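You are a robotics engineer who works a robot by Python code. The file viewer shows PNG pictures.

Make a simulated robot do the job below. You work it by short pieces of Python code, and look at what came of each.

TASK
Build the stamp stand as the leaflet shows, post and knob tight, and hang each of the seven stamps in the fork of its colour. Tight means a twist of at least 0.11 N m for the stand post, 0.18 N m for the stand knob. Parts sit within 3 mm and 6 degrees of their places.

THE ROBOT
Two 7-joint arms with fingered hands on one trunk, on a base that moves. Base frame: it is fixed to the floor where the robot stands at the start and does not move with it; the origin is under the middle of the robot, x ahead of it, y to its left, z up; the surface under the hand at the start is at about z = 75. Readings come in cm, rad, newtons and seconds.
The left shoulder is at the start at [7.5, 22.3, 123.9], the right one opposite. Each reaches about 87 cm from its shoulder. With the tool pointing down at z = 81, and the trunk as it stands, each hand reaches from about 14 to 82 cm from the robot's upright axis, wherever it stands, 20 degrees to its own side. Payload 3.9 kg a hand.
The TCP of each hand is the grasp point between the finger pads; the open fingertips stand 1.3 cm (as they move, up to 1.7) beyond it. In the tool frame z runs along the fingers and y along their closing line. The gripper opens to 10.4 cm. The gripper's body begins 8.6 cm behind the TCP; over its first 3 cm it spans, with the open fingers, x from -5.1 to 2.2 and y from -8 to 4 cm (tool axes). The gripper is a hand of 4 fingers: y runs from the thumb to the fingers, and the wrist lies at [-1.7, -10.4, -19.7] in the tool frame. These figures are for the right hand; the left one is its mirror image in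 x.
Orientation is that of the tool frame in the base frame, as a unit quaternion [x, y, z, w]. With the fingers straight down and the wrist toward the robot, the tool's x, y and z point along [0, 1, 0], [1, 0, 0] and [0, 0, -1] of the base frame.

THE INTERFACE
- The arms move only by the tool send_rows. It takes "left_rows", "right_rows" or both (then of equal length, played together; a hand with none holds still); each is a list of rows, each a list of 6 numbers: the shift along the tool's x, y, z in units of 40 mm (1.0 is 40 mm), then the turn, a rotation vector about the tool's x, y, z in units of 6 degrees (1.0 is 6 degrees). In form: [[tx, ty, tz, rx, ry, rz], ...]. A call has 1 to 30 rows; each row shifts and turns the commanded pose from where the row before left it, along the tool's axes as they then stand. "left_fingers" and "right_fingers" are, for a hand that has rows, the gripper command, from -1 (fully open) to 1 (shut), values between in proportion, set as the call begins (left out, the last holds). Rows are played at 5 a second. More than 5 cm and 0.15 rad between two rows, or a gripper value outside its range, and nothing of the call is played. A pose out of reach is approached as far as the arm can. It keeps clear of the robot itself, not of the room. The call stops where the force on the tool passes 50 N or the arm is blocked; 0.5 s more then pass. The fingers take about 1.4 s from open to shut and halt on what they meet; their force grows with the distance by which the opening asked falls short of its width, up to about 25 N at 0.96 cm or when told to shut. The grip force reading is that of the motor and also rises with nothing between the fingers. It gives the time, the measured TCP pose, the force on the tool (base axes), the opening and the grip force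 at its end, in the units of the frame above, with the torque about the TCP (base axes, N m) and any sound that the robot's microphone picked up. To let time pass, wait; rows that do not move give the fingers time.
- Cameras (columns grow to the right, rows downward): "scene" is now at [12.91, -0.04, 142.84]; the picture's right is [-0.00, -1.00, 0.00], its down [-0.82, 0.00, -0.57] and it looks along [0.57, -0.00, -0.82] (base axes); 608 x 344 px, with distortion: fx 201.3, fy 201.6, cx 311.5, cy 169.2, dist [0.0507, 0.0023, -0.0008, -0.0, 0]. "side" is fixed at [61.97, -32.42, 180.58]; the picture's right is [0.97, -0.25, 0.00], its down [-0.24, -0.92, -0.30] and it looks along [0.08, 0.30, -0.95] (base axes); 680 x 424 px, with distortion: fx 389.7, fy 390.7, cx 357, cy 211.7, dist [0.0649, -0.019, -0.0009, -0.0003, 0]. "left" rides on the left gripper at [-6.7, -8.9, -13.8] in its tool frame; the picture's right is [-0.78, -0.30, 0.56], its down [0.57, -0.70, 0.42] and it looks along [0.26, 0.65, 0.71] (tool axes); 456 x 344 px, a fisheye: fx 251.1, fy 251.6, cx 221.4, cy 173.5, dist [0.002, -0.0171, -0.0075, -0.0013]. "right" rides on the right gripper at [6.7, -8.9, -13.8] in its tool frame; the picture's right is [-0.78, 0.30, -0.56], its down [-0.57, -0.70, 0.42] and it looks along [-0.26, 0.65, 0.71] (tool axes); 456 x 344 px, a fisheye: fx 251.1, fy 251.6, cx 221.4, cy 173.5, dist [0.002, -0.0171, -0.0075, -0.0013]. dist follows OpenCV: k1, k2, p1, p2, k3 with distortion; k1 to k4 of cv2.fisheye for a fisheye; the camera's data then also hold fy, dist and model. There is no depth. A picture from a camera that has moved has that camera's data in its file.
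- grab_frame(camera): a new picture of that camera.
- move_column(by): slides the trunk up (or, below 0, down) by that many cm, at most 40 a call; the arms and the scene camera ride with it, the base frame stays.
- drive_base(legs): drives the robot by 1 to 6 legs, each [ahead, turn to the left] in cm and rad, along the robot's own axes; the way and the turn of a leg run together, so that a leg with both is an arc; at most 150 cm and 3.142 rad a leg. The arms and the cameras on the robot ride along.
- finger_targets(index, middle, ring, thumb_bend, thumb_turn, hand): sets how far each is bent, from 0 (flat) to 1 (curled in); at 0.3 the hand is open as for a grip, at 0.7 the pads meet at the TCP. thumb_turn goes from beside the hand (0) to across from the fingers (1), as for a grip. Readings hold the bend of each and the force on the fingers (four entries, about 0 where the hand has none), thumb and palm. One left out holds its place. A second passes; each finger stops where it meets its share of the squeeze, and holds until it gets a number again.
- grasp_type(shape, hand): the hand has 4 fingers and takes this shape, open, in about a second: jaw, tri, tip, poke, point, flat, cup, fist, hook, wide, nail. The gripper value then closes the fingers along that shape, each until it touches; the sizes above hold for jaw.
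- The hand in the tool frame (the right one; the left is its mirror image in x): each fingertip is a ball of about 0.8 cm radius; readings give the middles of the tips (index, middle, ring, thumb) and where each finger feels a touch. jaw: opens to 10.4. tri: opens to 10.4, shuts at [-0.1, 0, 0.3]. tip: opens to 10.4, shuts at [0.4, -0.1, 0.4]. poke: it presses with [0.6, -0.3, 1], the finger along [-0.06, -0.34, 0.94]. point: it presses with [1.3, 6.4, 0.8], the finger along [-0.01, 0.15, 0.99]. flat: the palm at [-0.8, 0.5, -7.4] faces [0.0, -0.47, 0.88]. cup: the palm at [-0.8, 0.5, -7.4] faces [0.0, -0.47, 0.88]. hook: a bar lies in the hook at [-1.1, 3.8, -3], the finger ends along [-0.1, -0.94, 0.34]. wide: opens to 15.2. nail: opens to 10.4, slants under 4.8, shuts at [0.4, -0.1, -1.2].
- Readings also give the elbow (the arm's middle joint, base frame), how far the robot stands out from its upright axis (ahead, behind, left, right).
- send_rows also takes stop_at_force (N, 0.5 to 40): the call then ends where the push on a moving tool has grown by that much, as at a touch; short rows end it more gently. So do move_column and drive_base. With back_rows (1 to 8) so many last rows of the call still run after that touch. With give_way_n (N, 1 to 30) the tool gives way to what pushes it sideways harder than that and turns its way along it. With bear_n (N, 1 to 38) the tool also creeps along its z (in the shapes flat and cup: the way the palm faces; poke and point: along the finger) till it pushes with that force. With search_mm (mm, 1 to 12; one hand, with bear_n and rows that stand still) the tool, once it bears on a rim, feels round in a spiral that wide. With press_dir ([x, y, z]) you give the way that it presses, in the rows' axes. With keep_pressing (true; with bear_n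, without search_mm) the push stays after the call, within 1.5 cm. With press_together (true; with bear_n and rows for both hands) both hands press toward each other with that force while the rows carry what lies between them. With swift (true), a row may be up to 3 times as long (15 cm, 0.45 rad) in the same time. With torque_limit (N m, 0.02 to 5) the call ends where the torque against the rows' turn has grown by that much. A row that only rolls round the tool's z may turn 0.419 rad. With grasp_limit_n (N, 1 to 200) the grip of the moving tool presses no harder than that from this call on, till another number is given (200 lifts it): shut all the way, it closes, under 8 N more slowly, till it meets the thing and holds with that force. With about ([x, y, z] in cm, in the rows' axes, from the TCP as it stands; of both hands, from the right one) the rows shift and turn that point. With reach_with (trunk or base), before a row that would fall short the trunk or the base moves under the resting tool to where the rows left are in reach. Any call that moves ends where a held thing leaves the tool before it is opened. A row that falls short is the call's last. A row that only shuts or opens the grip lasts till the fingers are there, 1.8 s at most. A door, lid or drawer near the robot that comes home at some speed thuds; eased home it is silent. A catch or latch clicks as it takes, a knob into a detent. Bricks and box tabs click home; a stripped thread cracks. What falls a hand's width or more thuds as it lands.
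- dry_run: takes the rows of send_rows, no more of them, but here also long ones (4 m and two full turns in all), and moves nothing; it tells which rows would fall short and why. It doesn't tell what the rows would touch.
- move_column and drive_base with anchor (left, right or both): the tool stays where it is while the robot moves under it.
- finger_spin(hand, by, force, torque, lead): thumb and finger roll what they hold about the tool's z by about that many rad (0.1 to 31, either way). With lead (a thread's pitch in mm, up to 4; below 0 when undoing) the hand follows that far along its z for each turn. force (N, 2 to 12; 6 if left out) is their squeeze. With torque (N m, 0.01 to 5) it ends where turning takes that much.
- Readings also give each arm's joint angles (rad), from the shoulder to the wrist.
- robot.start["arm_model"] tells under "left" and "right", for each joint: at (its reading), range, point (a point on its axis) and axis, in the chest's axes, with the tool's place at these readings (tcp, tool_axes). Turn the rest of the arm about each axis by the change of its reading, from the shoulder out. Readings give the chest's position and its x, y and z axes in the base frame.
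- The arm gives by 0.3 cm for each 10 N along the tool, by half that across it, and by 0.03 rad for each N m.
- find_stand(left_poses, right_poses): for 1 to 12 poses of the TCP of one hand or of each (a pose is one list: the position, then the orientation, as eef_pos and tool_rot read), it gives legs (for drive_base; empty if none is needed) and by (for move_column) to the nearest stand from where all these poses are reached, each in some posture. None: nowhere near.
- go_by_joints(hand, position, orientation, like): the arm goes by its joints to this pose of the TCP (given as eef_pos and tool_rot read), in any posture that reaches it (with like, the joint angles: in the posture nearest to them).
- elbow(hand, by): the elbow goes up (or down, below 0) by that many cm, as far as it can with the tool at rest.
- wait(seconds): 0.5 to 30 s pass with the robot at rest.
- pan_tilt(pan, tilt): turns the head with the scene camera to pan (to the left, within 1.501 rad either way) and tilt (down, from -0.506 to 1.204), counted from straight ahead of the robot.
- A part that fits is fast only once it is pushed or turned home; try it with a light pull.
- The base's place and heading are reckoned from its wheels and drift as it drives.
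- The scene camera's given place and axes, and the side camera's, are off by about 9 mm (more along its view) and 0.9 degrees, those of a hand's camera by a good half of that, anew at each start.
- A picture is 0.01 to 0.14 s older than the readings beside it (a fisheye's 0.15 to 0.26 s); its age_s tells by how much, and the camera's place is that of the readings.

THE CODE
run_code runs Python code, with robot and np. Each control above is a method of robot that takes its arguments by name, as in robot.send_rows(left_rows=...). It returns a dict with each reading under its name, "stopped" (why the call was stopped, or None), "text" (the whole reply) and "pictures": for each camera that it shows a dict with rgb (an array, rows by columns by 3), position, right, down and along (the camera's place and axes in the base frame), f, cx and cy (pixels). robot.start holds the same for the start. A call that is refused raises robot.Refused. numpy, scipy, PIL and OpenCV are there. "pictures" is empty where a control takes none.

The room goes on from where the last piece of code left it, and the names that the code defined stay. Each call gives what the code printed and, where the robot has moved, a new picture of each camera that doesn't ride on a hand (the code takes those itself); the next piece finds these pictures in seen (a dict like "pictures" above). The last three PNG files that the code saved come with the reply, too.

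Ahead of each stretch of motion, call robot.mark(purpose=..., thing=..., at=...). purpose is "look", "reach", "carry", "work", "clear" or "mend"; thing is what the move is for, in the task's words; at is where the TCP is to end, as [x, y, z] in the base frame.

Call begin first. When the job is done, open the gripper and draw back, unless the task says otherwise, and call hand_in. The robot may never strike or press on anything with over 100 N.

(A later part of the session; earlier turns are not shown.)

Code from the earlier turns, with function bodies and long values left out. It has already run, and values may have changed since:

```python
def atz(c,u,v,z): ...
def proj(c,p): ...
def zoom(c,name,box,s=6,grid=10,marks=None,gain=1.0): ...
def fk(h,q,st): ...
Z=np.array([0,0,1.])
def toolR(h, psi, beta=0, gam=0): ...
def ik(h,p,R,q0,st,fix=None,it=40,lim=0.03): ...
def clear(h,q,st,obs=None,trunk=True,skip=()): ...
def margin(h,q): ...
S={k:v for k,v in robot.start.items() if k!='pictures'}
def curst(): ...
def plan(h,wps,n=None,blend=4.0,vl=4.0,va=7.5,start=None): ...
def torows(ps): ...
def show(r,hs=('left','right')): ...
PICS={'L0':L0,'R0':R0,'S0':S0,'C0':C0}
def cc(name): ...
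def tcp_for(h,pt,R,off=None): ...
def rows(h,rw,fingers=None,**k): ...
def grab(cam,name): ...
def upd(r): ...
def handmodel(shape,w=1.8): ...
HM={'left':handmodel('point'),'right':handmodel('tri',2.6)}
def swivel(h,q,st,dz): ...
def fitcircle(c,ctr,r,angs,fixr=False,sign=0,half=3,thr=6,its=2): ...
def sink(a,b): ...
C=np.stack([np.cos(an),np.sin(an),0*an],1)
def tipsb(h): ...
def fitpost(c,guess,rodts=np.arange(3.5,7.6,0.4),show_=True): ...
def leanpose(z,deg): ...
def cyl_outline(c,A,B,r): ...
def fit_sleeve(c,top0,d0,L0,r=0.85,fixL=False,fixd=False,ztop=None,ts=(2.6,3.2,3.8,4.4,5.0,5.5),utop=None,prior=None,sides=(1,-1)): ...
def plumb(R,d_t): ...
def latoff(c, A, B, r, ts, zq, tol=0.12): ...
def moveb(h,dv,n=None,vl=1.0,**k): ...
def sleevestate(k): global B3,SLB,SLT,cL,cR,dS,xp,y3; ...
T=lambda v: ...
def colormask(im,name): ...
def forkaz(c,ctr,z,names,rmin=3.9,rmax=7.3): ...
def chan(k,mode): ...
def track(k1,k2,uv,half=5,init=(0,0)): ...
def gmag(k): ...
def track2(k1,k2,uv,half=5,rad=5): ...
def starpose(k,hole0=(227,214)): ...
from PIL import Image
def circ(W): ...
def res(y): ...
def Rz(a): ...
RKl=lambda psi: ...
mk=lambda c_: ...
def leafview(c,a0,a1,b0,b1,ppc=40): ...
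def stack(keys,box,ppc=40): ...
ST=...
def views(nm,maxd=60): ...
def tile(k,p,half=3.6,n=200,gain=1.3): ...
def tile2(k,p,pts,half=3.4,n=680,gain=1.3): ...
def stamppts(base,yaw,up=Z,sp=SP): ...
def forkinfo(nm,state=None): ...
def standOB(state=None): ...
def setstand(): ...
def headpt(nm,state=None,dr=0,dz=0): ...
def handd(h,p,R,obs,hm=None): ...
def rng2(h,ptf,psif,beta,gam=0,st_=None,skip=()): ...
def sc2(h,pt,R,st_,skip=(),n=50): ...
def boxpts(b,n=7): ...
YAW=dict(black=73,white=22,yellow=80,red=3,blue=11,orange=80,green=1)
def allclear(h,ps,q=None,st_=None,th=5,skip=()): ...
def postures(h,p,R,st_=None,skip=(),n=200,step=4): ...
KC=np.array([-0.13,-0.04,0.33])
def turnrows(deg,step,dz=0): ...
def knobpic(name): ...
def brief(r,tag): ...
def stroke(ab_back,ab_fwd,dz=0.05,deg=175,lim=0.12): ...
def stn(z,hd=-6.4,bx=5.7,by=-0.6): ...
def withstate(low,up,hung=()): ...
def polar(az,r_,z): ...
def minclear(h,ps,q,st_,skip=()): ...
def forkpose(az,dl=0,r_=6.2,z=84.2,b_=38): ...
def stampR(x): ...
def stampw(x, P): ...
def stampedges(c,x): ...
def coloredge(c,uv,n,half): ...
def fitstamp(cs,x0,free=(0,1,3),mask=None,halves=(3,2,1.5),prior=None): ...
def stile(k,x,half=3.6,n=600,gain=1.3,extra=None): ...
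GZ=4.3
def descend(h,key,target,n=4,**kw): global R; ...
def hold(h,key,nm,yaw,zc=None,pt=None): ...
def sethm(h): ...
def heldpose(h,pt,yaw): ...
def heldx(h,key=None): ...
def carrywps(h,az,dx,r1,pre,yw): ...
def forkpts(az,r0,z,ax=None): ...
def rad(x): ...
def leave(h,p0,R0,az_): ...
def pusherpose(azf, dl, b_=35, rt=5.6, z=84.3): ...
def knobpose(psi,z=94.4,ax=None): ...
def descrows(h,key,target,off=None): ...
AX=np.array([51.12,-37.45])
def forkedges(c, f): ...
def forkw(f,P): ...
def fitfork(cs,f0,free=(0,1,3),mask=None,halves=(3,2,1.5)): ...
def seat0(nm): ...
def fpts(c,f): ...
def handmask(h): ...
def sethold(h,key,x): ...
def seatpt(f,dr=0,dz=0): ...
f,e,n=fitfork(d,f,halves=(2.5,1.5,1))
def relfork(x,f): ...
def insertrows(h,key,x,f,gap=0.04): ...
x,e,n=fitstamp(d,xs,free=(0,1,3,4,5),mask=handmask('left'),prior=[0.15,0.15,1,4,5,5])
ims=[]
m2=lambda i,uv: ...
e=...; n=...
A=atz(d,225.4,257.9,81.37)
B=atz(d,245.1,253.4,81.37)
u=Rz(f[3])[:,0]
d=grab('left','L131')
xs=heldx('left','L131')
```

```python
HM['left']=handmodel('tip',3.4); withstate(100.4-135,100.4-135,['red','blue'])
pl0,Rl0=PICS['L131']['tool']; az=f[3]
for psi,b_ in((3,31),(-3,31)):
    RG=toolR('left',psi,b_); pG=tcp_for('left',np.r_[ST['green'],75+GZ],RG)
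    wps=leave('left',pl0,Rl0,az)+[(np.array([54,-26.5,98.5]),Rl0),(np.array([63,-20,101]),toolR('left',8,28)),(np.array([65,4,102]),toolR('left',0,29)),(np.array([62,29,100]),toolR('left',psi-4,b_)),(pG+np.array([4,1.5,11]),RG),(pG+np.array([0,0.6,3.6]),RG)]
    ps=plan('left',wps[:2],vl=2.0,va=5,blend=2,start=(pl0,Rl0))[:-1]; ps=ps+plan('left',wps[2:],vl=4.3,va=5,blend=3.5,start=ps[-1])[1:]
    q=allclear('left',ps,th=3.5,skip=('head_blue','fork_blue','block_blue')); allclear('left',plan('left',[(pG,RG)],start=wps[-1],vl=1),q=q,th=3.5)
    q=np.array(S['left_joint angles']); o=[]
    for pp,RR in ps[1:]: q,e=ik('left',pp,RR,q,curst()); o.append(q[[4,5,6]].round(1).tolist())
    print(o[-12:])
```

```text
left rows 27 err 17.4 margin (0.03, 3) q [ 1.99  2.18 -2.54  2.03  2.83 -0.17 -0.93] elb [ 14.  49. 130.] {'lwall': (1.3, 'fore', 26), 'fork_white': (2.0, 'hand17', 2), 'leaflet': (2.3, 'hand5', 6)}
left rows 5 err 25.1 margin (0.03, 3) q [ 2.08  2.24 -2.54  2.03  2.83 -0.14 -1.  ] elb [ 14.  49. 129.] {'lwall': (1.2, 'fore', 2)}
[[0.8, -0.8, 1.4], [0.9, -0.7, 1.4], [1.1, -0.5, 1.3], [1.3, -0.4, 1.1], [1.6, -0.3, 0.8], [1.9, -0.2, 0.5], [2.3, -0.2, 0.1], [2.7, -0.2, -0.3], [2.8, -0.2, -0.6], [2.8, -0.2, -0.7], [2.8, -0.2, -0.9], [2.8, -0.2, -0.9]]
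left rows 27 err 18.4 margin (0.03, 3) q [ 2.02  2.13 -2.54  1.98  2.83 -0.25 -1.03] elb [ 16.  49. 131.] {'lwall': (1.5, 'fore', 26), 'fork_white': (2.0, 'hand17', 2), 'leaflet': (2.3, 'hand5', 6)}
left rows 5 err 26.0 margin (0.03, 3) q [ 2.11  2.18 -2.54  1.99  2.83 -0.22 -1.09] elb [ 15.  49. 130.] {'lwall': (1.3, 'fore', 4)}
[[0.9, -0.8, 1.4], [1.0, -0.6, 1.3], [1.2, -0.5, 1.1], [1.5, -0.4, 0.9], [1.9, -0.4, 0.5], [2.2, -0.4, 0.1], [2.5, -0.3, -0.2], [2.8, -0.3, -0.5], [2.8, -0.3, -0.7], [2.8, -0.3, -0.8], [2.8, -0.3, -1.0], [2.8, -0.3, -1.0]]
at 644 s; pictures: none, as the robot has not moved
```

```python
for psi,b_ in((3,31),(14,30)):
    RG=toolR('left',psi,b_); pG=tcp_for('left',np.r_[ST['green'],75+GZ],RG); print(psi,b_); postures('left',pG,RG,skip=('green','table'),step=7)
```

```text
3 31
   [16. 17. 95.] [ 0.01 -0.22  1.22  1.73 -2.42  1.61  2.27] (2.9, 'gbox', 'hand8') (0.18, 2)
   [21. 14. 96.] [ 0.24 -0.3   1.49  1.77 -2.6   1.72  2.12] (2.5, 'trunk', 'upper') (0.1, 2)
   [ 9. 24. 96.] [-0.28  0.01  0.83  1.68 -2.12  1.37  2.47] (2.9, 'gbox', 'hand8') (0.41, 2)
   [ 6. 28. 97.] [-0.4   0.17  0.65  1.66 -1.96  1.21  2.55] (2.9, 'gbox', 'hand8') (0.45, 7)
   [27. 12. 99.] [ 0.53 -0.32  1.84  1.81 -2.83  1.81  1.91] (2.9, 'gbox', 'hand8') (0.03, 5)
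   [  3.  35. 101.] [-0.53  0.44  0.42  1.64 -1.72  0.97  2.63] (2.9, 'gbox', 'hand8') (0.37, 7)
   [ 41.  14. 110.] [ 1.14 -0.03  2.54  1.91  2.83  1.81  1.34] (2.9, 'gbox', 'hand8') (0.03, 3)
   [  5.  45. 111.] [-0.66  0.96  0.02  1.65 -1.12  0.5   2.52] (2.9, 'gbox', 'hand8') (0.48, 7)
   [  6.  46. 113.] [-0.67  1.07 -0.08  1.67 -0.91  0.4   2.41] (2.0, 'lwall', 'fore') (0.48, 1)
   [  9.  49. 118.] [-0.67  1.34 -0.31  1.83  0.01  0.17  1.68] (0.1, 'lwall', 'fore') (0.48, 1)
   [ 11.  50. 120.] [-0.66  1.43 -0.34  1.95  0.67  0.09  1.1 ] (-0.1, 'lwall', 'fore') (0.49, 1)
   [ 15.  50. 124.] [-0.54  1.6  -0.44  2.02  1.51  0.13  0.42] (0.3, 'lwall', 'fore') (0.49, 4)
   [ 20.  49. 127.] [ 0.17  1.77 -1.27  2.06  1.64  0.32  0.41] (1.8, 'lwall', 'fore') (0.46, 4)
   [ 27.  47. 130.] [ 1.3   1.67 -2.54  2.03  1.69  0.54  0.46] (2.9, 'gbox', 'hand8') (0.03, 3)
   [14. 18. 95.] [-0.09 -0.19  0.86  1.99  0.73 -1.56 -0.48] (2.9, 'gbox', 'hand8') (0.21, 2)
   [15. 17. 95.] [-0.07 -0.2   0.88  1.99  0.72 -1.58 -0.49] (2.9, 'gbox', 'hand8') (0.2, 2)
   [10. 21. 95.] [-0.25 -0.07  0.69  2.    0.86 -1.43 -0.36] (2.9, 'gbox', 'hand8') (0.34, 2)
   [23. 13. 97.] [ 0.28 -0.32  1.25  1.96  0.47 -1.75 -0.73] (2.5, 'trunk', 'upper') (0.08, 2)
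   [ 6. 26. 97.] [-0.4   0.11  0.53  2.    0.98 -1.27 -0.25] (2.9, 'gbox', 'hand8') (0.51, 2)
   [27. 12. 99.] [ 0.47 -0.33  1.45  1.94  0.34 -1.8  -0.85] (2.9, 'gbox', 'hand8') (0.07, 2)
   [  3.  33. 100.] [-0.54  0.37  0.36  2.01  1.14 -1.02 -0.11] (2.9, 'gbox', 'hand8') (0.51, 4)
   [  2.  35. 102.] [-0.58  0.46  0.32  2.01  1.18 -0.95 -0.08] (2.9, 'gbox', 'hand8') (0.5, 4)
   [ 34.  12. 103.] [ 0.8  -0.26  1.82  1.88  0.07 -1.86 -1.11] (2.9, 'gbox', 'hand8') (0.14, 2)
   [  2.  41. 107.] [-0.66  0.72  0.19  2.01  1.3  -0.71  0.02] (2.9, 'gbox', 'hand8') (0.49, 1)
   [ 39.  13. 107.] [ 1.01 -0.14  2.06  1.83 -0.16 -1.84 -1.32] (2.9, 'gbox', 'hand8') (0.16, 6)
   [  3.  43. 109.] [-0.68  0.84  0.14  2.01  1.35 -0.6   0.06] (2.9, 'gbox', 'hand8') (0.47, 1)
   [  4.  45. 111.] [-0.7   0.94  0.1   2.01  1.39 -0.51  0.09] (2.9, 'gbox', 'hand8') (0.45, 1)
   [  5.  46. 113.] [-0.71  1.05  0.05  2.01  1.44 -0.41  0.12] (2.6, 'lwall', 'fore') (0.44, 1)
   [ 13.  50. 122.] [-0.64  1.49 -0.2   2.    1.98 -0.06 -0.09] (-0.0, 'lwall', 'fore') (0.51, 1)
   [ 15.  50. 124.] [-0.52  1.59 -0.29  1.9   2.83 -0.13 -0.84] (0.1, 'lwall', 'fore') (0.03, 5)
   [ 22.  49. 127.] [ 0.33  1.74 -1.33  1.73 -2.37 -0.35 -1.77] (1.7, 'lwall', 'fore') (0.49, 5)
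   [ 25.  48. 128.] [ 1.02  1.69 -2.15  1.69 -2.1  -0.49 -1.97] (2.9, 'gbox', 'hand8') (0.41, 3)
14 30
   [17. 13. 96.] [ 0.06 -0.36  1.32  1.85 -2.48  1.51  2.31] (0.3, 'trunk', 'upper') (0.04, 2)
   [ 5. 24. 97.] [-0.43  0.02  0.7   1.78 -2.09  1.14  2.67] (3.0, 'gbox', 'hand8') (0.34, 7)
   [ 2. 29. 99.] [-0.54  0.22  0.53  1.76 -1.95  0.97  2.77] (3.0, 'gbox', 'hand8') (0.24, 7)
   [  1.  38. 105.] [-0.67  0.6   0.27  1.74 -1.68  0.64  2.88] (3.0, 'gbox', 'hand8') (0.12, 7)
   [  4.  46. 113.] [-0.74  1.03 -0.03  1.74 -1.19  0.25  2.76] (2.4, 'lwall', 'fore') (0.24, 7)
   [  6.  48. 116.] [-0.75  1.19 -0.2   1.85 -0.38  0.03  2.07] (0.9, 'lwall', 'fore') (0.4, 1)
   [ 15.  50. 124.] [-0.6   1.6  -0.25  2.    2.83  0.11 -0.73] (0.2, 'lwall', 'fore') (0.03, 5)
   [ 21.  49. 128.] [ 0.34  1.79 -1.39  2.13  2.21  0.39  0.01] (2.3, 'lwall', 'fore') (0.39, 4)
   [ 25.  48. 130.] [ 1.22  1.71 -2.39  2.11  2.1   0.54  0.18] (3.0, 'gbox', 'hand8') (0.18, 3)
   [ 9. 18. 96.] [-0.28 -0.19  0.69  2.08  0.71 -1.33 -0.27] (3.0, 'gbox', 'hand8') (0.21, 2)
   [11. 16. 96.] [-0.19 -0.26  0.78  2.08  0.66 -1.39 -0.33] (2.4, 'trunk', 'upper') (0.14, 2)
   [10. 17. 96.] [-0.24 -0.23  0.73  2.08  0.69 -1.36 -0.3 ] (3.0, 'gbox', 'hand8') (0.18, 2)
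   [ 2. 27. 98.] [-0.54  0.15  0.39  2.09  0.88 -1.03 -0.  ] (3.0, 'gbox', 'hand8') (0.42, 4)
   [  0.  35. 103.] [-0.66  0.45  0.23  2.09  0.96 -0.77  0.2 ] (3.0, 'gbox', 'hand8') (0.42, 4)
   [ 34.   9. 104.] [ 0.86 -0.33  1.9   1.98  0.08 -1.73 -1.04] (3.0, 'gbox', 'hand8') (0.07, 2)
   [  0.  41. 108.] [-0.74  0.73  0.1   2.08  0.96 -0.53  0.42] (3.0, 'gbox', 'hand8') (0.42, 1)
   [  2.  44. 112.] [-0.77  0.93 -0.    2.07  0.86 -0.35  0.66] (3.0, 'gbox', 'hand8') (0.38, 1)
   [  3.  46. 113.] [-0.78  1.03 -0.06  2.06  0.76 -0.27  0.83] (3.0, 'gbox', 'hand8') (0.38, 1)
   [  5.  47. 115.] [-0.78  1.12 -0.13  2.02  0.54 -0.17  1.1 ] (1.9, 'lwall', 'fore') (0.38, 1)
   [ 44.  17. 115.] [ 1.31  0.11  2.45  1.86 -0.43 -1.65 -1.57] (3.0, 'gbox', 'hand8') (0.12, 3)
   [  6.  48. 116.] [-0.76  1.2  -0.21  1.89 -0.2  -0.01  1.89] (1.0, 'lwall', 'fore') (0.4, 1)
   [ 16.  50. 124.] [-0.47  1.64 -0.47  1.78 -2.17 -0.16 -1.98] (0.0, 'lwall', 'fore') (0.68, 1)
   [ 21.  49. 127.] [ 0.17  1.75 -1.27  1.78 -1.8  -0.35 -2.24] (1.3, 'lwall', 'fore') (0.73, 4)
   [ 27.  47. 129.] [ 1.25  1.64 -2.54  1.75 -1.59 -0.58 -2.31] (3.0, 'gbox', 'hand8') (0.03, 3)
at 644 s; pictures: none, as the robot has not moved
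```

```python
RG=toolR('left',1,28); pG=tcp_for('left',np.r_[ST['green'],75+GZ],RG); st=curst(); q0=np.array(S['left_joint angles'])
def evalpath(h,ps,q,st_,skip=()):
    w=(99,); mm=(9,0); me=0; s6=9
    for pp,RR in ps[1:]:
        q,e=ik(h,pp,RR,q,st_); w=min(w,clear(h,q,st_,skip=skip)); mm=min(mm,margin(h,q)); me=max(me,e); s6=min(s6,-q[5])
    return q,w,mm,round(me,1),round(s6,2)
res=[]
head=plan('left',leave('left',pl0,Rl0,az),vl=2.0,va=5,blend=2,start=(pl0,Rl0))[:-1]; qh=evalpath('left',head,q0,st)[0]
for zt in(98,101):
  for psi2,b2 in((0,29),(0,10),(15,10),(25,20),(15,0)):
    for psi3,b3,p3 in((1,28,(52,36,88)),(10,10,(52,36,90)),(15,20,(52,36,90)),(10,0,(51,35,90))):
        wps=[(np.array([54,-26.5,98.5]),Rl0),(np.array([64,-20,101]),toolR('left',8,28)),(np.array([67,4,zt+1]),toolR('left',psi2/2,(b2+29)/2)),(np.array([64,31,zt-3]),toolR('left',psi2,b2)),(np.array(p3,float),toolR('left',psi3,b3)),(pG+np.array([0,0.6,3.6]),RG),(pG,RG)]
        o=evalpath('left',plan('left',wps,vl=4.3,va=6,blend=3.5,start=head[-1]),qh,st,('green','table'))
        res.append((o[4],zt,psi2,b2,psi3,b3,o[1],o[2],o[3],fk('left',o[0],st)[2][3].round(0),o[0].round(1)))
for r_ in sorted(res,key=lambda o:-o[0])[:14]: print(*r_)
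```

```text
0.07 98 0 29 1 28 (0.4, 'lwall', 'fore') (0.03, 5) 3.7 [ 16.  50. 125.] [-0.5  1.6 -0.3  1.9  2.7 -0.1 -0.7]
0.07 101 0 29 1 28 (0.4, 'lwall', 'fore') (0.03, 5) 6.0 [ 16.  50. 125.] [-0.5  1.6 -0.3  1.9  2.7 -0.1 -0.7]
0.06 98 0 29 10 0 (2.3, 'leaflet', 'hand5') (0.03, 7) 31.8 [ 29.  43. 136.] [-1.1  2.3  0.1  1.8 -1.5 -0.6  3. ]
0.06 98 0 10 10 0 (2.3, 'leaflet', 'hand5') (0.03, 7) 31.7 [ 29.  43. 136.] [-1.1  2.3  0.1  1.8 -1.5 -0.6  3. ]
0.06 98 15 10 10 0 (2.3, 'leaflet', 'hand5') (0.03, 7) 31.7 [ 29.  43. 136.] [-1.1  2.3  0.1  1.8 -1.5 -0.6  3. ]
0.06 98 25 20 10 0 (2.3, 'leaflet', 'hand5') (0.03, 7) 31.8 [ 29.  43. 136.] [-1.1  2.3  0.1  1.8 -1.5 -0.6  3. ]
0.06 98 15 0 10 0 (2.3, 'leaflet', 'hand5') (0.03, 7) 31.6 [ 29.  43. 136.] [-1.1  2.3  0.1  1.8 -1.5 -0.6  3. ]
0.06 101 0 29 10 0 (2.3, 'leaflet', 'hand5') (0.03, 3) 33.0 [ 28.  47. 132.] [ 1.5  1.7 -2.5  1.8 -1.8 -0.5  3. ]
0.06 101 0 10 10 0 (2.2, 'lwall', 'fore') (0.03, 3) 31.8 [ 28.  47. 132.] [ 1.5  1.7 -2.5  1.8 -1.8 -0.5  3. ]
0.06 101 15 10 10 0 (2.2, 'lwall', 'fore') (0.03, 3) 31.9 [ 28.  47. 132.] [ 1.5  1.7 -2.5  1.8 -1.8 -0.5  3. ]
0.06 101 25 20 10 0 (2.3, 'leaflet', 'hand5') (0.03, 7) 31.8 [ 29.  43. 136.] [-1.1  2.3  0.1  1.8 -1.5 -0.6  3. ]
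0.06 101 15 0 10 0 (2.2, 'lwall', 'fore') (0.03, 3) 31.8 [ 28.  47. 132.] [ 1.5  1.7 -2.5  1.8 -1.8 -0.5  3. ]
0.04 98 0 29 10 10 (2.2, 'lwall', 'fore') (0.03, 7) 31.9 [ 29.  43. 136.] [-1.1  2.3  0.1  1.8 -1.5 -0.6  3. ]
0.04 98 0 10 10 10 (2.1, 'lwall', 'fore') (0.03, 7) 32.1 [ 29.  43. 136.] [-1.1  2.3  0.1  1.8 -1.5 -0.6  3. ]
at 644 s; pictures: none, as the robot has not moved
```

```python
wps1=[(np.array([54,-26.5,98.5]),Rl0),(np.array([64,-20,101]),toolR('left',8,28)),(np.array([66,4,101]),toolR('left',2,28)),(np.array([62,32,96]),toolR('left',1,28))]
ps1=head+plan('left',wps1,vl=4.0,va=6,blend=3.5,start=head[-1])[1:]; q1=allclear('left',ps1,th=3.5,skip=('head_blue','fork_blue','block_blue'))
for dz in(-6,-10,-14):
    q=swivel('left',q1,st,dz); print(dz,q.round(2),fk('left',q,st)[2][3].round(0),clear('left',q,st))
    w2=[(pG+np.array([3,1.5,9]),RG),(pG+np.array([0,0.6,3.6]),RG),(pG,RG)]
    q=allclear('left',plan('left',w2,vl=3,start=wps1[-1]),q=q,th=3.5,skip=('green','table'))
    Rp=toolR('left',12,28)
    w3=[(pG+np.array([0.3,0.3,3]),RG),(pG+np.array([6,0.5,12]),RG),(np.array([62,31,99]),RG),(np.array([66,4,102]),toolR('left',2,28)),(np.array([63,-23,101]),toolR('left',8,28)),(np.array([51,-28,96]),Rp),(np.array([49.6,-28,86]),Rp),(np.array([50.2,-31.7,85.4]),Rp)]
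    allclear('left',plan('left',w3,vl=3,start=(pG,RG)),q=q,th=3.5,skip=('green','table','head_blue','fork_blue','block_blue','arm_blue'))
```

```text
left rows 24 err 0.0 margin (0.34, 4) q [ 0.32  1.85 -0.8   2.04  1.73 -0.24  0.6 ] elb [ 22.  49. 131.] {'fork_white': (2.0, 'hand17', 2), 'leaflet': (2.2, 'hand5', 6), 'lwall': (3.2, 'fore', 22)}
-6 [-0.23  1.61 -0.13  2.    1.54 -0.45  0.63] [ 19.  50. 124.] (1.5, 'lwall', 'fore')
left rows 10 err 0.0 margin (0.24, 1) q [-0.7   1.36 -0.15  2.03  1.36 -0.14  0.35] elb [ 10.  49. 119.] {'lwall': (-0.2, 'fore', 5), 'gbox': (3.3, 'hand8', 9)}
left rows 38 err 86.1 margin (0.03, 2) q [-1.12  2.54  1.98  2.48  2.83  1.98 -1.95] elb [ 33.  36. 141.] {'lwall': (-0.1, 'fore', 1)}
-10 [-0.25  1.47 -0.03  2.    1.45 -0.58  0.61] [ 18.  50. 121.] (1.4, 'lwall', 'fore')
left rows 10 err 0.0 margin (0.31, 1) q [-0.72  1.2  -0.04  2.03  1.37 -0.29  0.23] elb [  7.  48. 116.] {'lwall': (0.1, 'fore', 3), 'gbox': (3.3, 'hand8', 9)}
left rows 38 err 0.0 margin (0.33, 4) q [ 0.82 -0.06 -1.44  1.32 -0.01 -1.3   2.21] elb [ 35.  11. 104.] {'lwall': (0.1, 'fore', 3), 'fork_white': (1.5, 'hand6', 37), 'leaflet': (2.5, 'hand5', 30)}
-14 [-0.24  1.31  0.04  2.    1.37 -0.72  0.58] [ 17.  49. 116.] (2.0, 'lwall', 'fore')
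left rows 10 err 0.0 margin (0.37, 1) q [-0.71  1.04  0.04  2.03  1.34 -0.44  0.15] elb [  5.  46. 113.] {'lwall': (1.0, 'fore', 3), 'gbox': (3.3, 'hand8', 9)}
left rows 38 err 0.0 margin (0.33, 2) q [ 0.79 -0.07 -1.41  1.31 -0.04 -1.3   2.19] elb [ 34.  11. 104.] {'lwall': (0.9, 'fore', 5), 'fork_white': (1.5, 'hand6', 37), 'leaflet': (2.5, 'hand5', 30)}
at 644 s; pictures: none, as the robot has not moved
```

```python
for W in((66,20,99),(66,25,97),(64,27,94)):
  wps1=[(np.array([54,-26.5,98.5]),Rl0),(np.array([64,-20,101]),toolR('left',8,28)),(np.array([67,2,100]),toolR('left',6,28)),(np.array(W,float),toolR('left',6,28))]
  ps1=head+plan('left',wps1,vl=4.0,va=6,blend=3.5,start=head[-1])[1:]; print(W); q1=allclear('left',ps1,th=3.5,skip=('head_blue','fork_blue','block_blue'))
  for dz in(-10,-15):
    q=swivel('left',q1,st,dz); print('  ',dz,q.round(2),fk('left',q,st)[2][3].round(0),clear('left',q,st))
    w2=[(np.array([61,33,95.]),RG),(pG+np.array([3,1.5,9]),RG),(pG+np.array([0,0.6,3.6]),RG),(pG,RG)]
    q=allclear('left',plan('left',w2,vl=3,start=wps1[-1]),q=q,th=3.5,skip=('green','table'))
    w3=[(pG+np.array([0.3,0.3,3]),RG),(pG+np.array([6,0.5,12]),RG),(np.array([62,31,99]),RG),(np.array([66,4,103]),toolR('left',2,28)),(np.array([63,-23,102]),toolR('left',8,28)),(np.array([51,-28,96]),Rp),(np.array([49.6,-28,86]),Rp),(np.array([50.2,-31.7,85.4]),Rp)]
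    allclear('left',plan('left',w3,vl=3,start=(pG,RG)),q=q,th=3.5,skip=('green','table','head_blue','fork_blue','block_blue','arm_blue','fork_white'))
```

```text
(66, 20, 99)
left rows 21 err 0.0 margin (0.38, 4) q [ 0.41  1.53 -0.73  2.12  0.9  -0.59  1.39] elb [ 26.  48. 123.] {'fork_white': (2.0, 'hand17', 2), 'leaflet': (2.2, 'hand5', 6)}
   -10 [ 0.14  1.18 -0.3   2.1   0.89 -0.89  1.11] [ 24.  46. 113.] (6.5, 'lwall', 'fore')
left rows 14 err 0.0 margin (0.34, 1) q [-0.72  1.11  0.01  2.03  1.36 -0.37  0.19] elb [  6.  47. 115.] {'lwall': (0.5, 'fore', 7), 'gbox': (3.3, 'hand8', 13)}
left rows 38 err 0.0 margin (0.33, 4) q [ 0.82 -0.06 -1.44  1.32 -0.01 -1.31  2.22] elb [ 35.  11. 104.] {'lwall': (0.4, 'fore', 5), 'leaflet': (2.8, 'hand5', 30)}
   -15 [ 0.11  0.98 -0.18  2.09  0.84 -1.04  0.98] [ 23.  44. 108.] (7.7, 'leaflet', 'fore')
left rows 14 err 0.0 margin (0.38, 4) q [-0.68  0.82  0.14  2.03  1.27 -0.64  0.07] elb [  3.  43. 109.] {'gbox': (3.3, 'hand8', 13), 'lwall': (3.3, 'fore', 7)}
left rows 38 err 0.0 margin (0.31, 2) q [ 0.75 -0.09 -1.38  1.3  -0.09 -1.3   2.15] elb [ 33.  11. 103.] {'leaflet': (2.8, 'hand5', 30), 'lwall': (3.1, 'fore', 6)}
(66, 25, 97)
left rows 22 err 0.0 margin (0.4, 2) q [ 0.36  1.62 -0.76  2.05  1.01 -0.43  1.28] elb [ 24.  49. 125.] {'fork_white': (2.0, 'hand17', 2), 'leaflet': (2.2, 'hand5', 6)}
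   -10 [ 0.04  1.26 -0.24  2.03  1.02 -0.77  0.98] [ 22.  48. 115.] (4.6, 'lwall', 'fore')
left rows 13 err 0.0 margin (0.33, 1) q [-0.72  1.15 -0.01  2.03  1.37 -0.34  0.2 ] elb [  6.  47. 115.] {'lwall': (0.3, 'fore', 6), 'gbox': (3.3, 'hand8', 12)}
left rows 38 err 0.0 margin (0.33, 4) q [ 0.83 -0.06 -1.44  1.32 -0.01 -1.31  2.22] elb [ 35.  11. 104.] {'lwall': (0.3, 'fore', 4), 'leaflet': (2.8, 'hand5', 30)}
   -15 [ 0.02  1.05 -0.11  2.02  0.96 -0.93  0.86] [ 21.  45. 110.] (6.9, 'lwall', 'fore')
left rows 13 err 0.0 margin (0.38, 4) q [-0.69  0.87  0.12  2.03  1.29 -0.59  0.09] elb [  3.  44. 110.] {'lwall': (2.7, 'fore', 5), 'gbox': (3.3, 'hand8', 12)}
left rows 38 err 0.0 margin (0.32, 2) q [ 0.76 -0.08 -1.39  1.31 -0.07 -1.3   2.16] elb [ 34.  11. 103.] {'lwall': (2.5, 'fore', 6), 'leaflet': (2.8, 'hand5', 30)}
(64, 27, 94)
left rows 23 err 0.0 margin (0.39, 4) q [ 0.26  1.65 -0.78  2.04  0.9  -0.32  1.34] elb [ 23.  49. 125.] {'fork_white': (2.0, 'hand17', 2), 'leaflet': (2.2, 'hand5', 6), 'lwall': (3.2, 'fore', 22)}
   -10 [-0.08  1.28 -0.22  2.03  1.01 -0.67  0.95] [ 20.  48. 115.] (3.6, 'lwall', 'fore')
left rows 12 err 0.0 margin (0.31, 1) q [-0.72  1.19 -0.04  2.03  1.37 -0.3   0.23] elb [  7.  48. 116.] {'lwall': (0.1, 'fore', 5), 'gbox': (3.3, 'hand8', 11)}
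left rows 38 err 0.0 margin (0.32, 4) q [ 0.84 -0.06 -1.45  1.32  0.   -1.31  2.23] elb [ 35.  11. 104.] {'lwall': (0.1, 'fore', 3), 'leaflet': (2.8, 'hand5', 30)}
   -15 [-0.1   1.08 -0.09  2.03  0.98 -0.84  0.82] [ 19.  46. 110.] (5.6, 'lwall', 'fore')
left rows 12 err 0.0 margin (0.39, 4) q [-0.69  0.92  0.1   2.03  1.31 -0.55  0.11] elb [  4.  44. 111.] {'lwall': (2.1, 'fore', 4), 'gbox': (3.3, 'hand8', 11)}
left rows 38 err 0.0 margin (0.32, 2) q [ 0.78 -0.08 -1.4   1.31 -0.06 -1.3   2.17] elb [ 34.  11. 103.] {'lwall': (1.9, 'fore', 6), 'leaflet': (2.8, 'hand5', 30)}
at 644 s; pictures: none, as the robot has not moved
```

```python
wps1=[(np.array([54,-26.5,98.5]),Rl0),(np.array([64,-20,101]),toolR('left',8,28)),(np.array([67,2,100]),toolR('left',6,28)),(np.array([66,20,99.]),toolR('left',6,28))]
ps1=head+plan('left',wps1,vl=3.8,va=6,blend=3.5,start=head[-1])[1:]
rw=[[float(a) for a in Rl0.T@(-Z*0.06)/4]+[0,0,0],[0]*6]+torows(ps1)
robot.mark(purpose='reach',thing='green stamp',at=[float(v) for v in pG.round(1)])
r=upd(robot.send_rows(left_rows=rw,left_fingers=0.34)); show(r,('left',)); print(r.get('heard'))
r=upd(robot.elbow(hand='left',by=-17)); show(r,('left',))
r=upd(robot.grasp_type(shape='tri',hand='right'))
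c=grab('right','R132'); d=grab('left','L132'); a=grab('side','S132')
zoom(a,'a.png',(280,320,370,410),s=9,grid=0,gain=1.2)
Image.fromarray(np.hstack([d['rgb'],c['rgb']])).resize((1596,602),Image.LANCZOS).save('b.png')
```

```text
t 651.4 stopped None
left [65.96 19.73 99.14] psi 6.1 z [ 0.047 -0.467 -0.883] F [0.1, 0.6, 0.2] T [-0.02, 0.01, 0.01] w 3.2 gf 0.0 ff [0.0, 0.0, 0.1, 0.0, 0.1, 0.0]
   q [ 0.407  1.529 -0.733  2.121  0.888 -0.592  1.408] elb [25.44, 48.17, 122.97] (5.0, 'lwall', 'fore') chest z 124.23
   left joints allow a turn about the tool's z of : [0.349, -2.094]
None
t 652.9 stopped None
left [65.92 19.72 99.18] psi 6.2 z [ 0.05  -0.47  -0.881] F [-0.5, 0.3, -0.8] T [0.01, 0.02, 0.0] w 3.2 gf 0.0 ff [0.1, 0.1, 0.1, 0.1, 0.1, 0.0]
   q [ 0.101  0.932 -0.159  2.093  0.817 -1.072  0.962] elb [23.23, 42.83, 107.16] (7.6, 'leaflet', 'fore') chest z 124.25
at 654 s; pictures: scene, side, a.png, b.png
```

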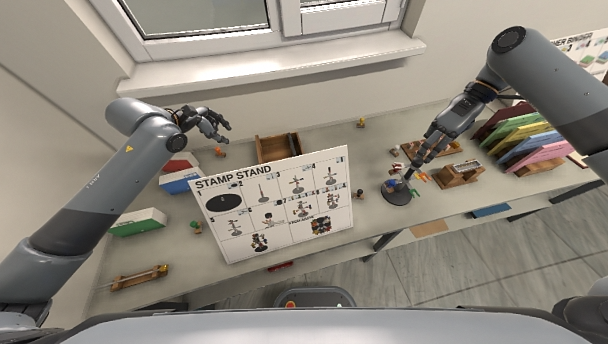

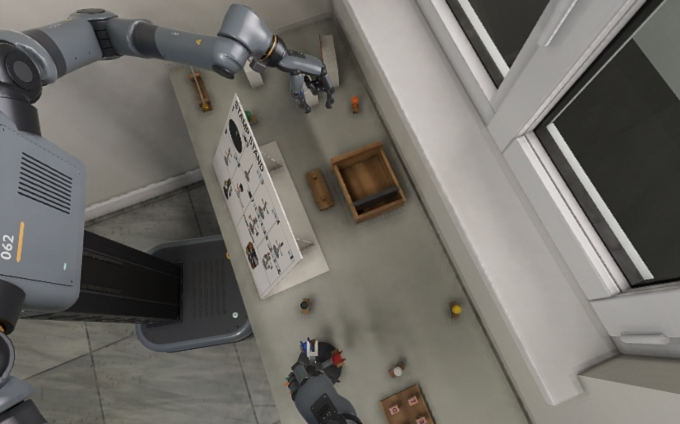

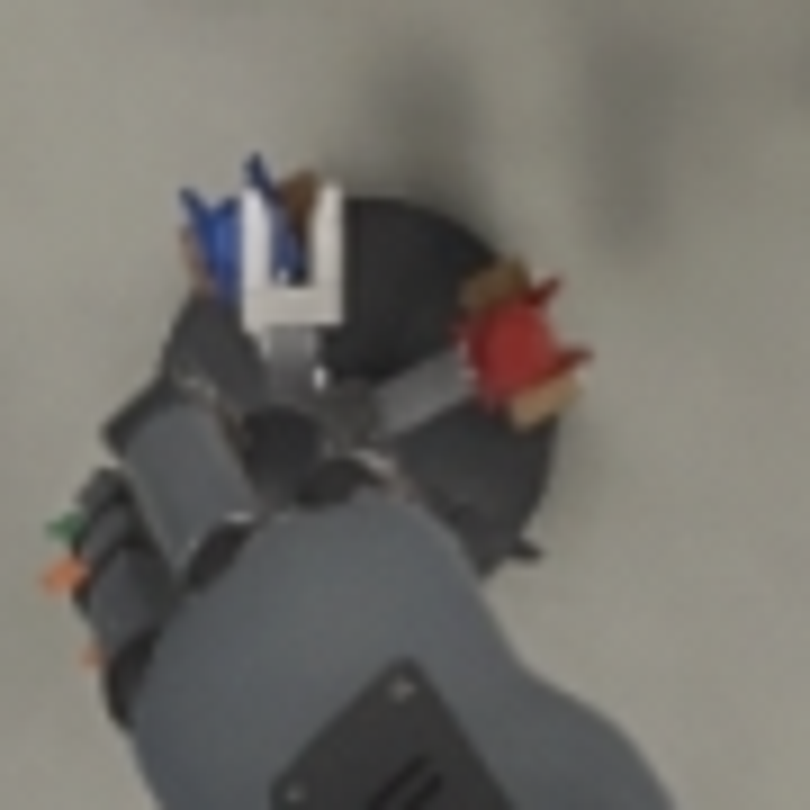

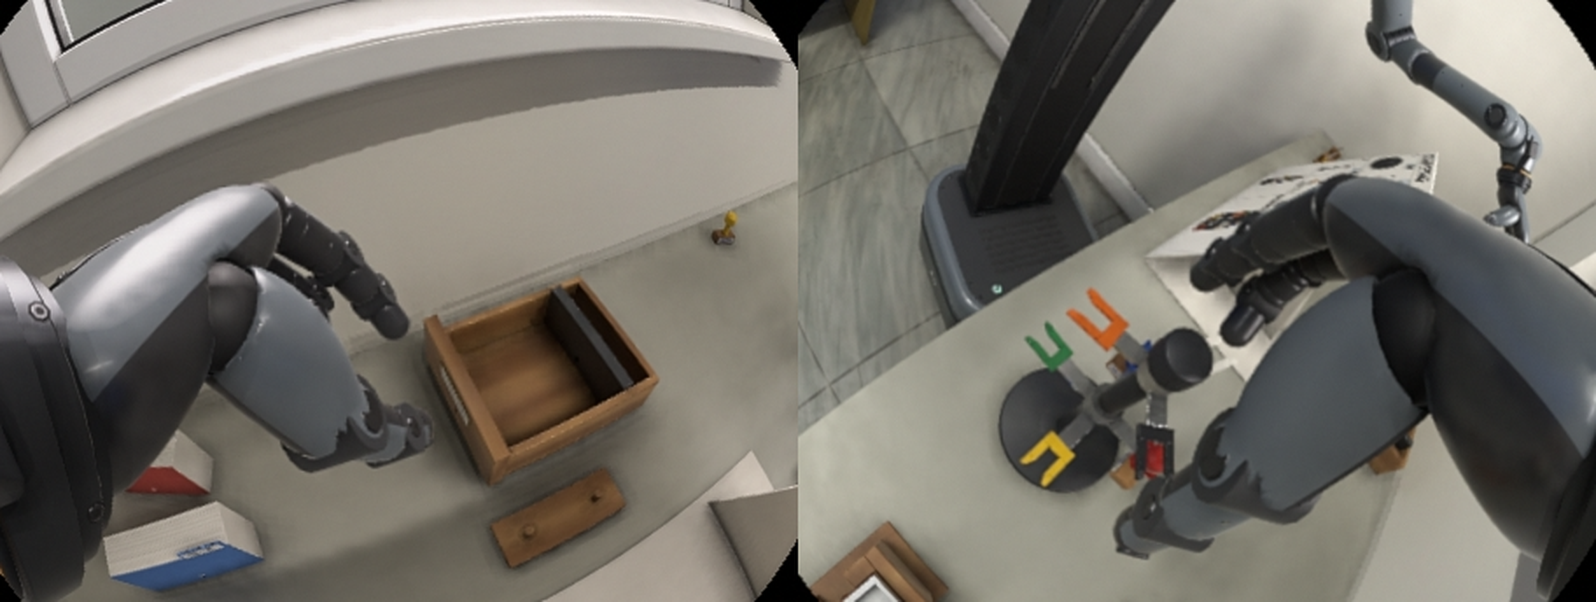

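```python
c=cc('R132'); xk,E,m=fitcircle(c,np.r_[AX,95.25],1.47,np.arange(0,360,8),fixr=True,half=2); print('knob',xk.round(2),len(E),m)
HM['right']=handmodel('tri',4.2); Rk=toolR('right',118); pk=tcp_for('right',np.r_[xk[:2],94.4],Rk,KC)
wr=[(pk+Z*3.6,Rk),(pk,Rk)]
w2=[(np.array([61,33,95.]),RG),(pG+np.array([3,1.5,9]),RG),(pG+np.array([0,0.6,3.8]),RG)]
pl_=plan('left',w2,vl=2.9,va=5); pr_=plan('right',wr,n=len(pl_)-1,vl=1.5,blend=1.5,start=PICS['R132']['tool'])
allclear('left',pl_,th=3.5); allclear('right',pr_,th=2)
r=upd(robot.send_rows(left_rows=torows(pl_),right_rows=torows(pr_),right_fingers=0.2)); show(r)
c=grab('right','R133'); d=grab('left','L133')
pm,Rm=PICS['R133']['tool']; xk,E,m=fitcircle(c,np.r_[xk[:2],95.25],1.47,np.arange(0,360,8),fixr=True,half=2); kt=Rm.T@(np.r_[xk[:2],94.4]-pm); print('knob in tool',kt.round(2),len(E),m)
xg,e,n=fitstamp(d,np.r_[ST['green'],75+GZ,YAW['green'],0,0],halves=(4,3,2,1.5)); print('green',xg.round(2),e,n)
stile('L133',xg,half=4.5,n=700).save('b.png')
zoom(c,'a.png',(160,160,290,280),s=7,grid=20,gain=1.5,marks=np.vstack([proj(c,np.r_[xk[:2],95.25]+1.47*C),proj(c,np.r_[xk[:2],93.55]+1.47*C)]))
```

```text
knob [ 51.09 -37.38   1.47] 43 0.01403472634052938
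left rows 13 err 0.0 margin (0.39, 4) q [-0.71  0.81  0.24  2.1   1.29 -0.72  0.1 ] elb [  2.  43. 109.] {}
right rows 13 err 0.0 margin (0.13, 6) q [ 0.59  1.12 -0.5   1.61  1.89 -1.76 -1.65] elb [ 22. -49. 115.] {}
t 657.1 stopped None
left [46.28 35.37 82.99] psi 1.2 z [ 0.014 -0.465 -0.885] F [0.4, 0.1, 0.7] T [0.0, 0.04, 0.0] w 3.2 gf 0.0 ff [0.0, 0.0, 0.0, 0.0, 0.0, 0.0]
   q [-0.714  0.787  0.255  2.105  1.279 -0.737  0.079] elb [1.75, 41.97, 108.63] (3.9, 'green', 'hand19') chest z 124.04
right [ 50.93 -37.6   94.65] psi 117.8 z [-0.     0.002 -1.   ] F [1.1, 0.2, -0.5] T [0.0, 0.02, -0.05] w 4.25 gf 0.1 ff [0.0, 0.0, 0.0, 0.1, 0.0, 0.0]
   q [ 0.62   1.161 -0.555  1.613  1.932 -1.728 -1.662] elb [22.48, -49.3, 116.02] (1.9, 'top', 'hand18') chest z 124.04
   left joints allow a turn about the tool's z of : [3.142, -2.618]
   right joints allow a turn about the tool's z of : [4.189, -1.745]
knob in tool [-0.08 -0.1   0.29] 32 0.015115639796406732
green [46.23 34.3  79.3   4.93  0.    0.  ] 0.25587992014068034 134
at 657 s; pictures: scene, side, b.png, a.png
```

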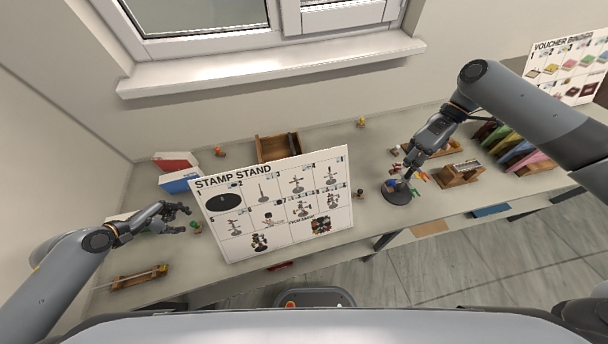

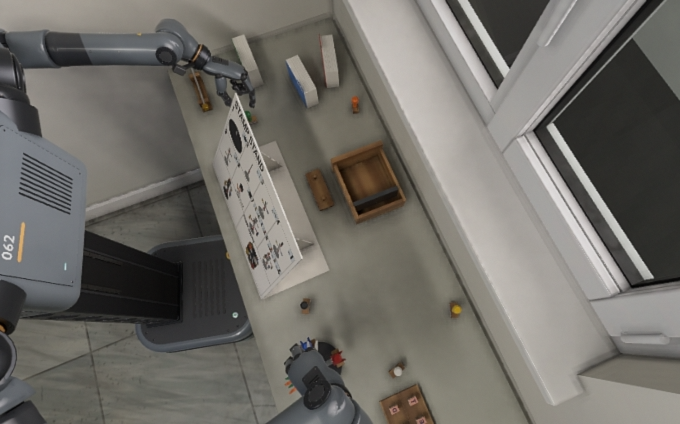

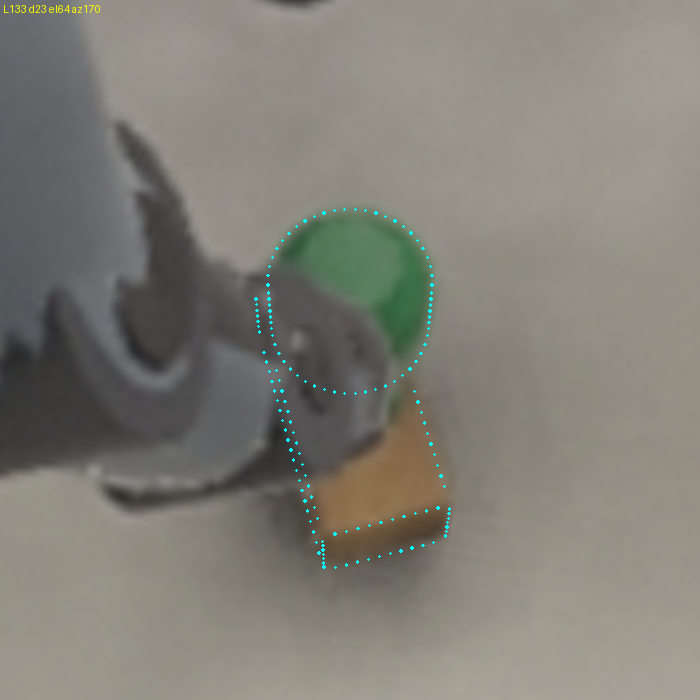

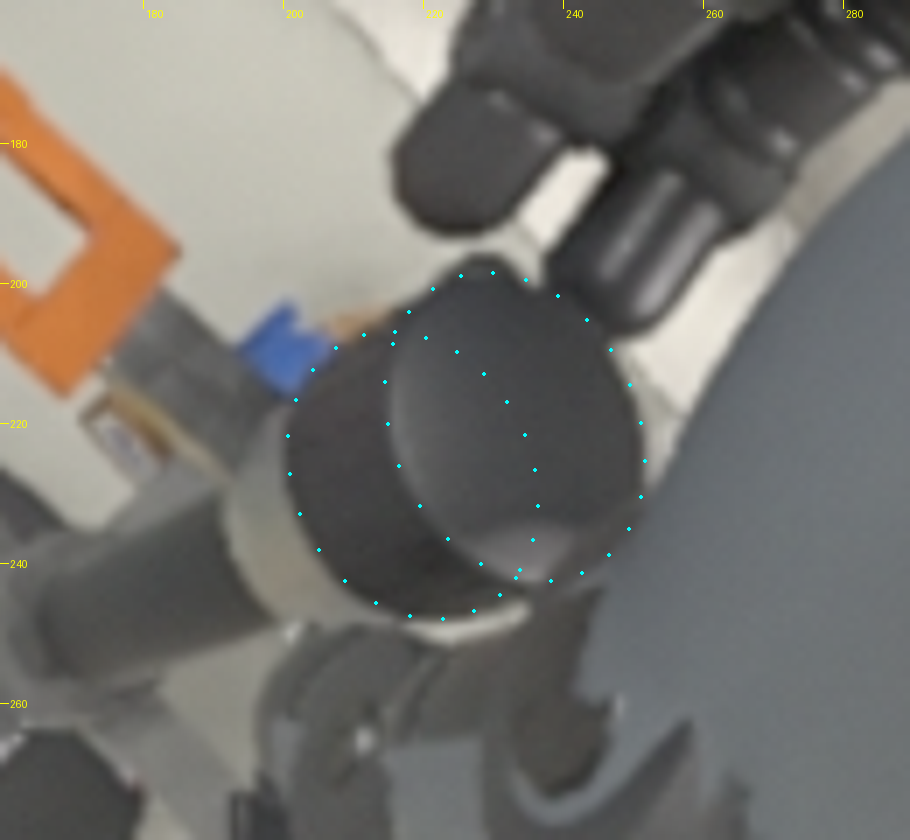

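```python
lr=descrows('left','L133',np.r_[xg[:2],75+GZ-0.05])+[[0]*6]*6
rr=[[0.008,-0.015,0,0,0,0]]+[[0]*6]*9
r=upd(robot.send_rows(left_rows=lr,right_rows=rr,right_fingers=1,grasp_limit_n=20)); show(r); print(S['right_fingertips'])
robot.mark(purpose='work',thing='stamp stand',at=[51.0,-37.5,94.7])
if S['right_grip_force']>14:
    r=rows('right',[[0,0,-0.045,0,0,0]]*4+[[0]*6]*2); print(r.get('heard'))
c=grab('right','R134'); d=grab('left','L134')
pm,Rm=PICS['L134']['tool']; xg2,e,n=fitstamp(d,xg,free=(0,1),mask=lambda i,uv:(uv[:,0]>236)|((uv[:,1]<213)&(uv[:,0]>205))); print(xg2.round(2),e,n,'in tool',(Rm.T@(xg2[:3]-pm)).round(2))
stile('L134',xg2,half=4.5,n=600,extra=tipsb('left')).save('b.png'); zoom(c,'a.png',(90,160,290,330),s=4,grid=20,gain=1.5)
```

```text
dv [-0.06 -0.54 -3.66]
t 659.6 stopped None
left [46.19 35.16 79.13] psi 1.2 z [ 0.014 -0.465 -0.885] F [-1.0, 0.6, 0.6] T [0.02, 0.04, 0.0] w 3.2 gf 0.0 ff [0.0, 0.0, 0.0, 0.0, 0.0, 0.1]
   q [-0.665  0.756  0.175  2.016  1.264 -0.691  0.016] elb [2.6, 41.07, 107.37] (1.2, 'green', 'hand17') chest z 124.04
right [ 50.91 -37.63  94.68] psi 117.9 z [ 0.  0. -1.] F [0.1, 1.6, 0.2] T [0.01, 0.02, 0.06] w 2.08 gf 18.3 ff [9.5, 8.0, 0.1, 0.0, 15.7, 0.0]
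   q [ 0.62   1.161 -0.553  1.613  1.932 -1.73  -1.663] elb [22.48, -49.3, 116.02] (2.0, 'top', 'hand18') chest z 124.04
   left_mean force : [-0.09, -0.15, 0.17]
   right_mean force : [-0.03, 1.05, 0.08]
   right_touch : [[0.52, 1.36, 0.42], [-0.78, 1.25, 0.22], None, [-0.03, -1.39, 0.23]]
   left joints allow a turn about the tool's z of : [3.142, -1.92]
   right joints allow a turn about the tool's z of : [4.189, -1.745]
[[0.81, 1.72, 0.47], [-1.1, 1.71, 0.26], [-2.97, -0.57, -6.35], [-0.03, -1.94, 0.17]]
t 660.9 stopped None
right [ 50.97 -37.56  95.  ] psi 117.9 z [-0.002 -0.    -1.   ] F [-0.9, 0.3, -11.4] T [0.02, 0.02, 0.0] w 1.83 gf 20.2 ff [9.2, 8.4, 0.1, 0.0, 16.2, 0.1]
   q [ 0.62   1.168 -0.548  1.62   1.937 -1.735 -1.656] elb [22.14, -49.23, 116.62] (2.0, 'top', 'hand14') chest z 123.93
   left_mean force : [0.1, -0.35, -0.23]
   right_mean force : [0.02, -0.55, -12.52]
   right_touch : [[0.39, 1.38, 0.38], [-0.76, 1.25, 0.42], None, [0.02, -1.39, 0.15]]
   right joints allow a turn about the tool's z of : [4.189, -1.745]
   tips [[0.81, 1.72, 0.47], [-1.14, 1.68, 0.34], [-3.06, -0.46, -6.42], [0.0, -2.08, 0.29]]
None
[46.38 34.44 79.3   4.93  0.    0.  ] 0.21543372331959032 74 in tool [-0.69  0.04  0.15]
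at 661 s; pictures: scene, side, b.png, a.png
```

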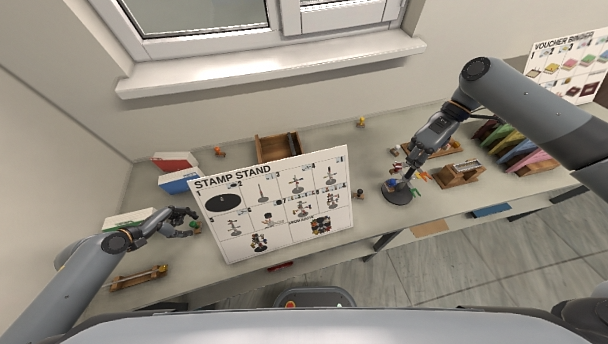

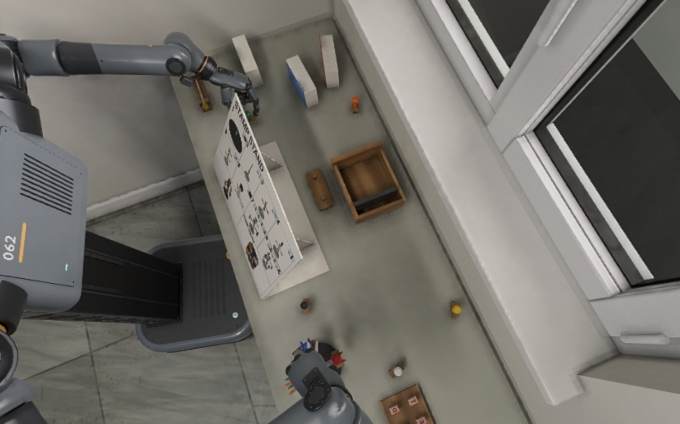

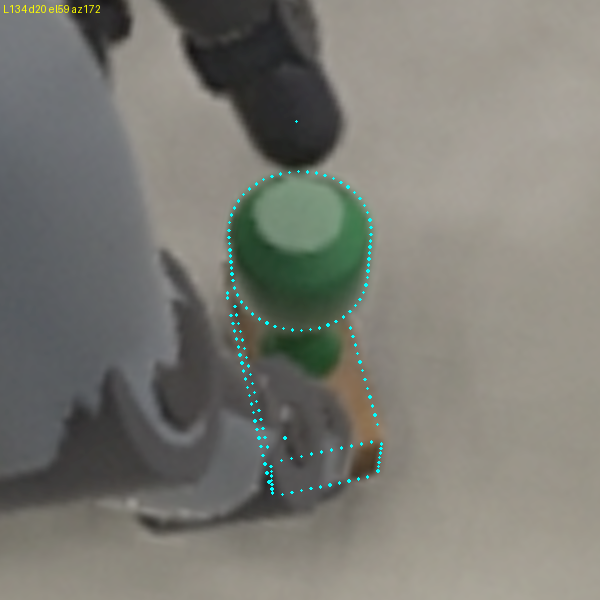

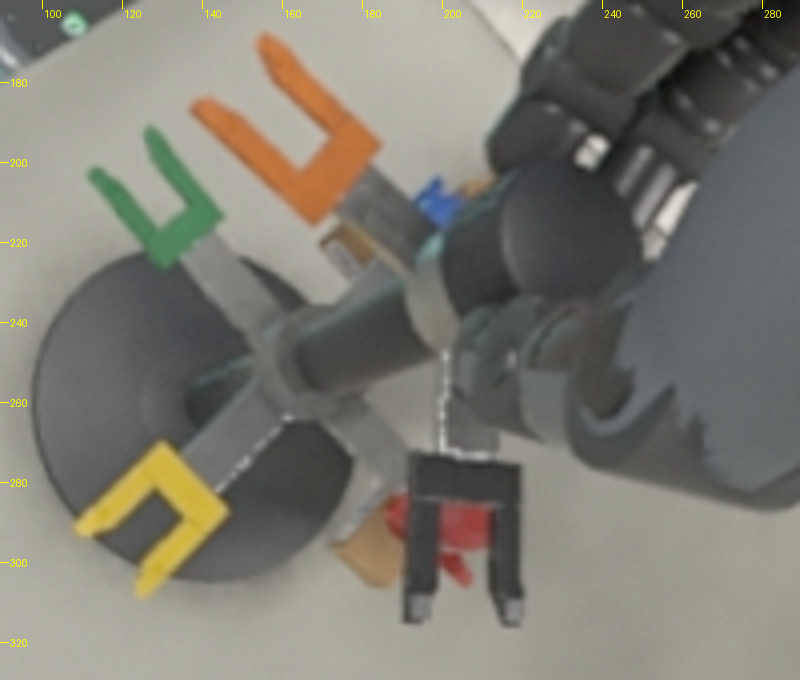

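```python
c=cc('R134'); fa=forkaz(c,np.array([51.12,-37.45]),84.45,['green','yellow']); print(fa)
abk=[-0.15,-0.08,0.33]
n=15; v=np.ones(n); v[[0,-1]]=0.35; v[[1,-2]]=0.7; v=v/v.sum()*90
rw=[[0,0,0,0,0,float(a/6)] for a in v]+[[0]*6]+[[0,0,0.0475,0,0,0]]*4+[[0]*6]*2
r=rows('right',rw,about=abk); print(r.get('heard'))
c=grab('right','R135'); x_,E,m=fitcircle(c,np.r_[AX,75.5],5.67,np.arange(0,360,6),fixr=True,half=5,its=3); print(x_.round(2),len(E),round(m,3),forkaz(c,x_[:2],84.3,['green','yellow']))
zoom(c,'a.png',(70,130,290,330),s=4,grid=20,gain=1.5,marks=proj(c,np.r_[x_[:2],75.5]+5.67*C))
```

```text
{'green': (192.6, 5.35, np.float64(3.77)), 'yellow': (278.4, 5.49, np.float64(5.4))}
t 666.7 stopped None
right [ 51.12 -37.32  94.79] psi 28.4 z [-0.    -0.004 -1.   ] F [-3.0, 1.4, -0.7] T [0.04, -0.02, 0.03] w 1.87 gf 20.2 ff [10.6, 10.1, 0.0, 0.0, 19.9, 0.0]
   q [ 0.096  1.667 -0.445  2.203  1.377 -0.586  0.091] elb [10.29, -52.57, 125.6] (2.1, 'top', 'hand11') chest z 124.13
   left_mean force : [-0.03, -0.05, 0.24]
   right_mean force : [-2.7, 0.81, -0.23]
   right_touch : [[0.48, 1.3, 0.35], [-0.71, 1.26, 0.4], None, [-0.01, -1.49, 0.24]]
   right joints allow a turn about the tool's z of : [2.618, -3.316]
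   tips [[0.81, 1.72, 0.47], [-1.07, 1.6, 0.4], [-3.06, -0.46, -6.42], [0.0, -2.08, 0.29]]
None
[ 50.94 -37.46   5.67] 52 0.043 {'green': (100.4, 5.2, np.float64(4.03)), 'yellow': (189.2, 5.25, np.float64(4.56))}
at 667 s; pictures: scene, side, a.png
```

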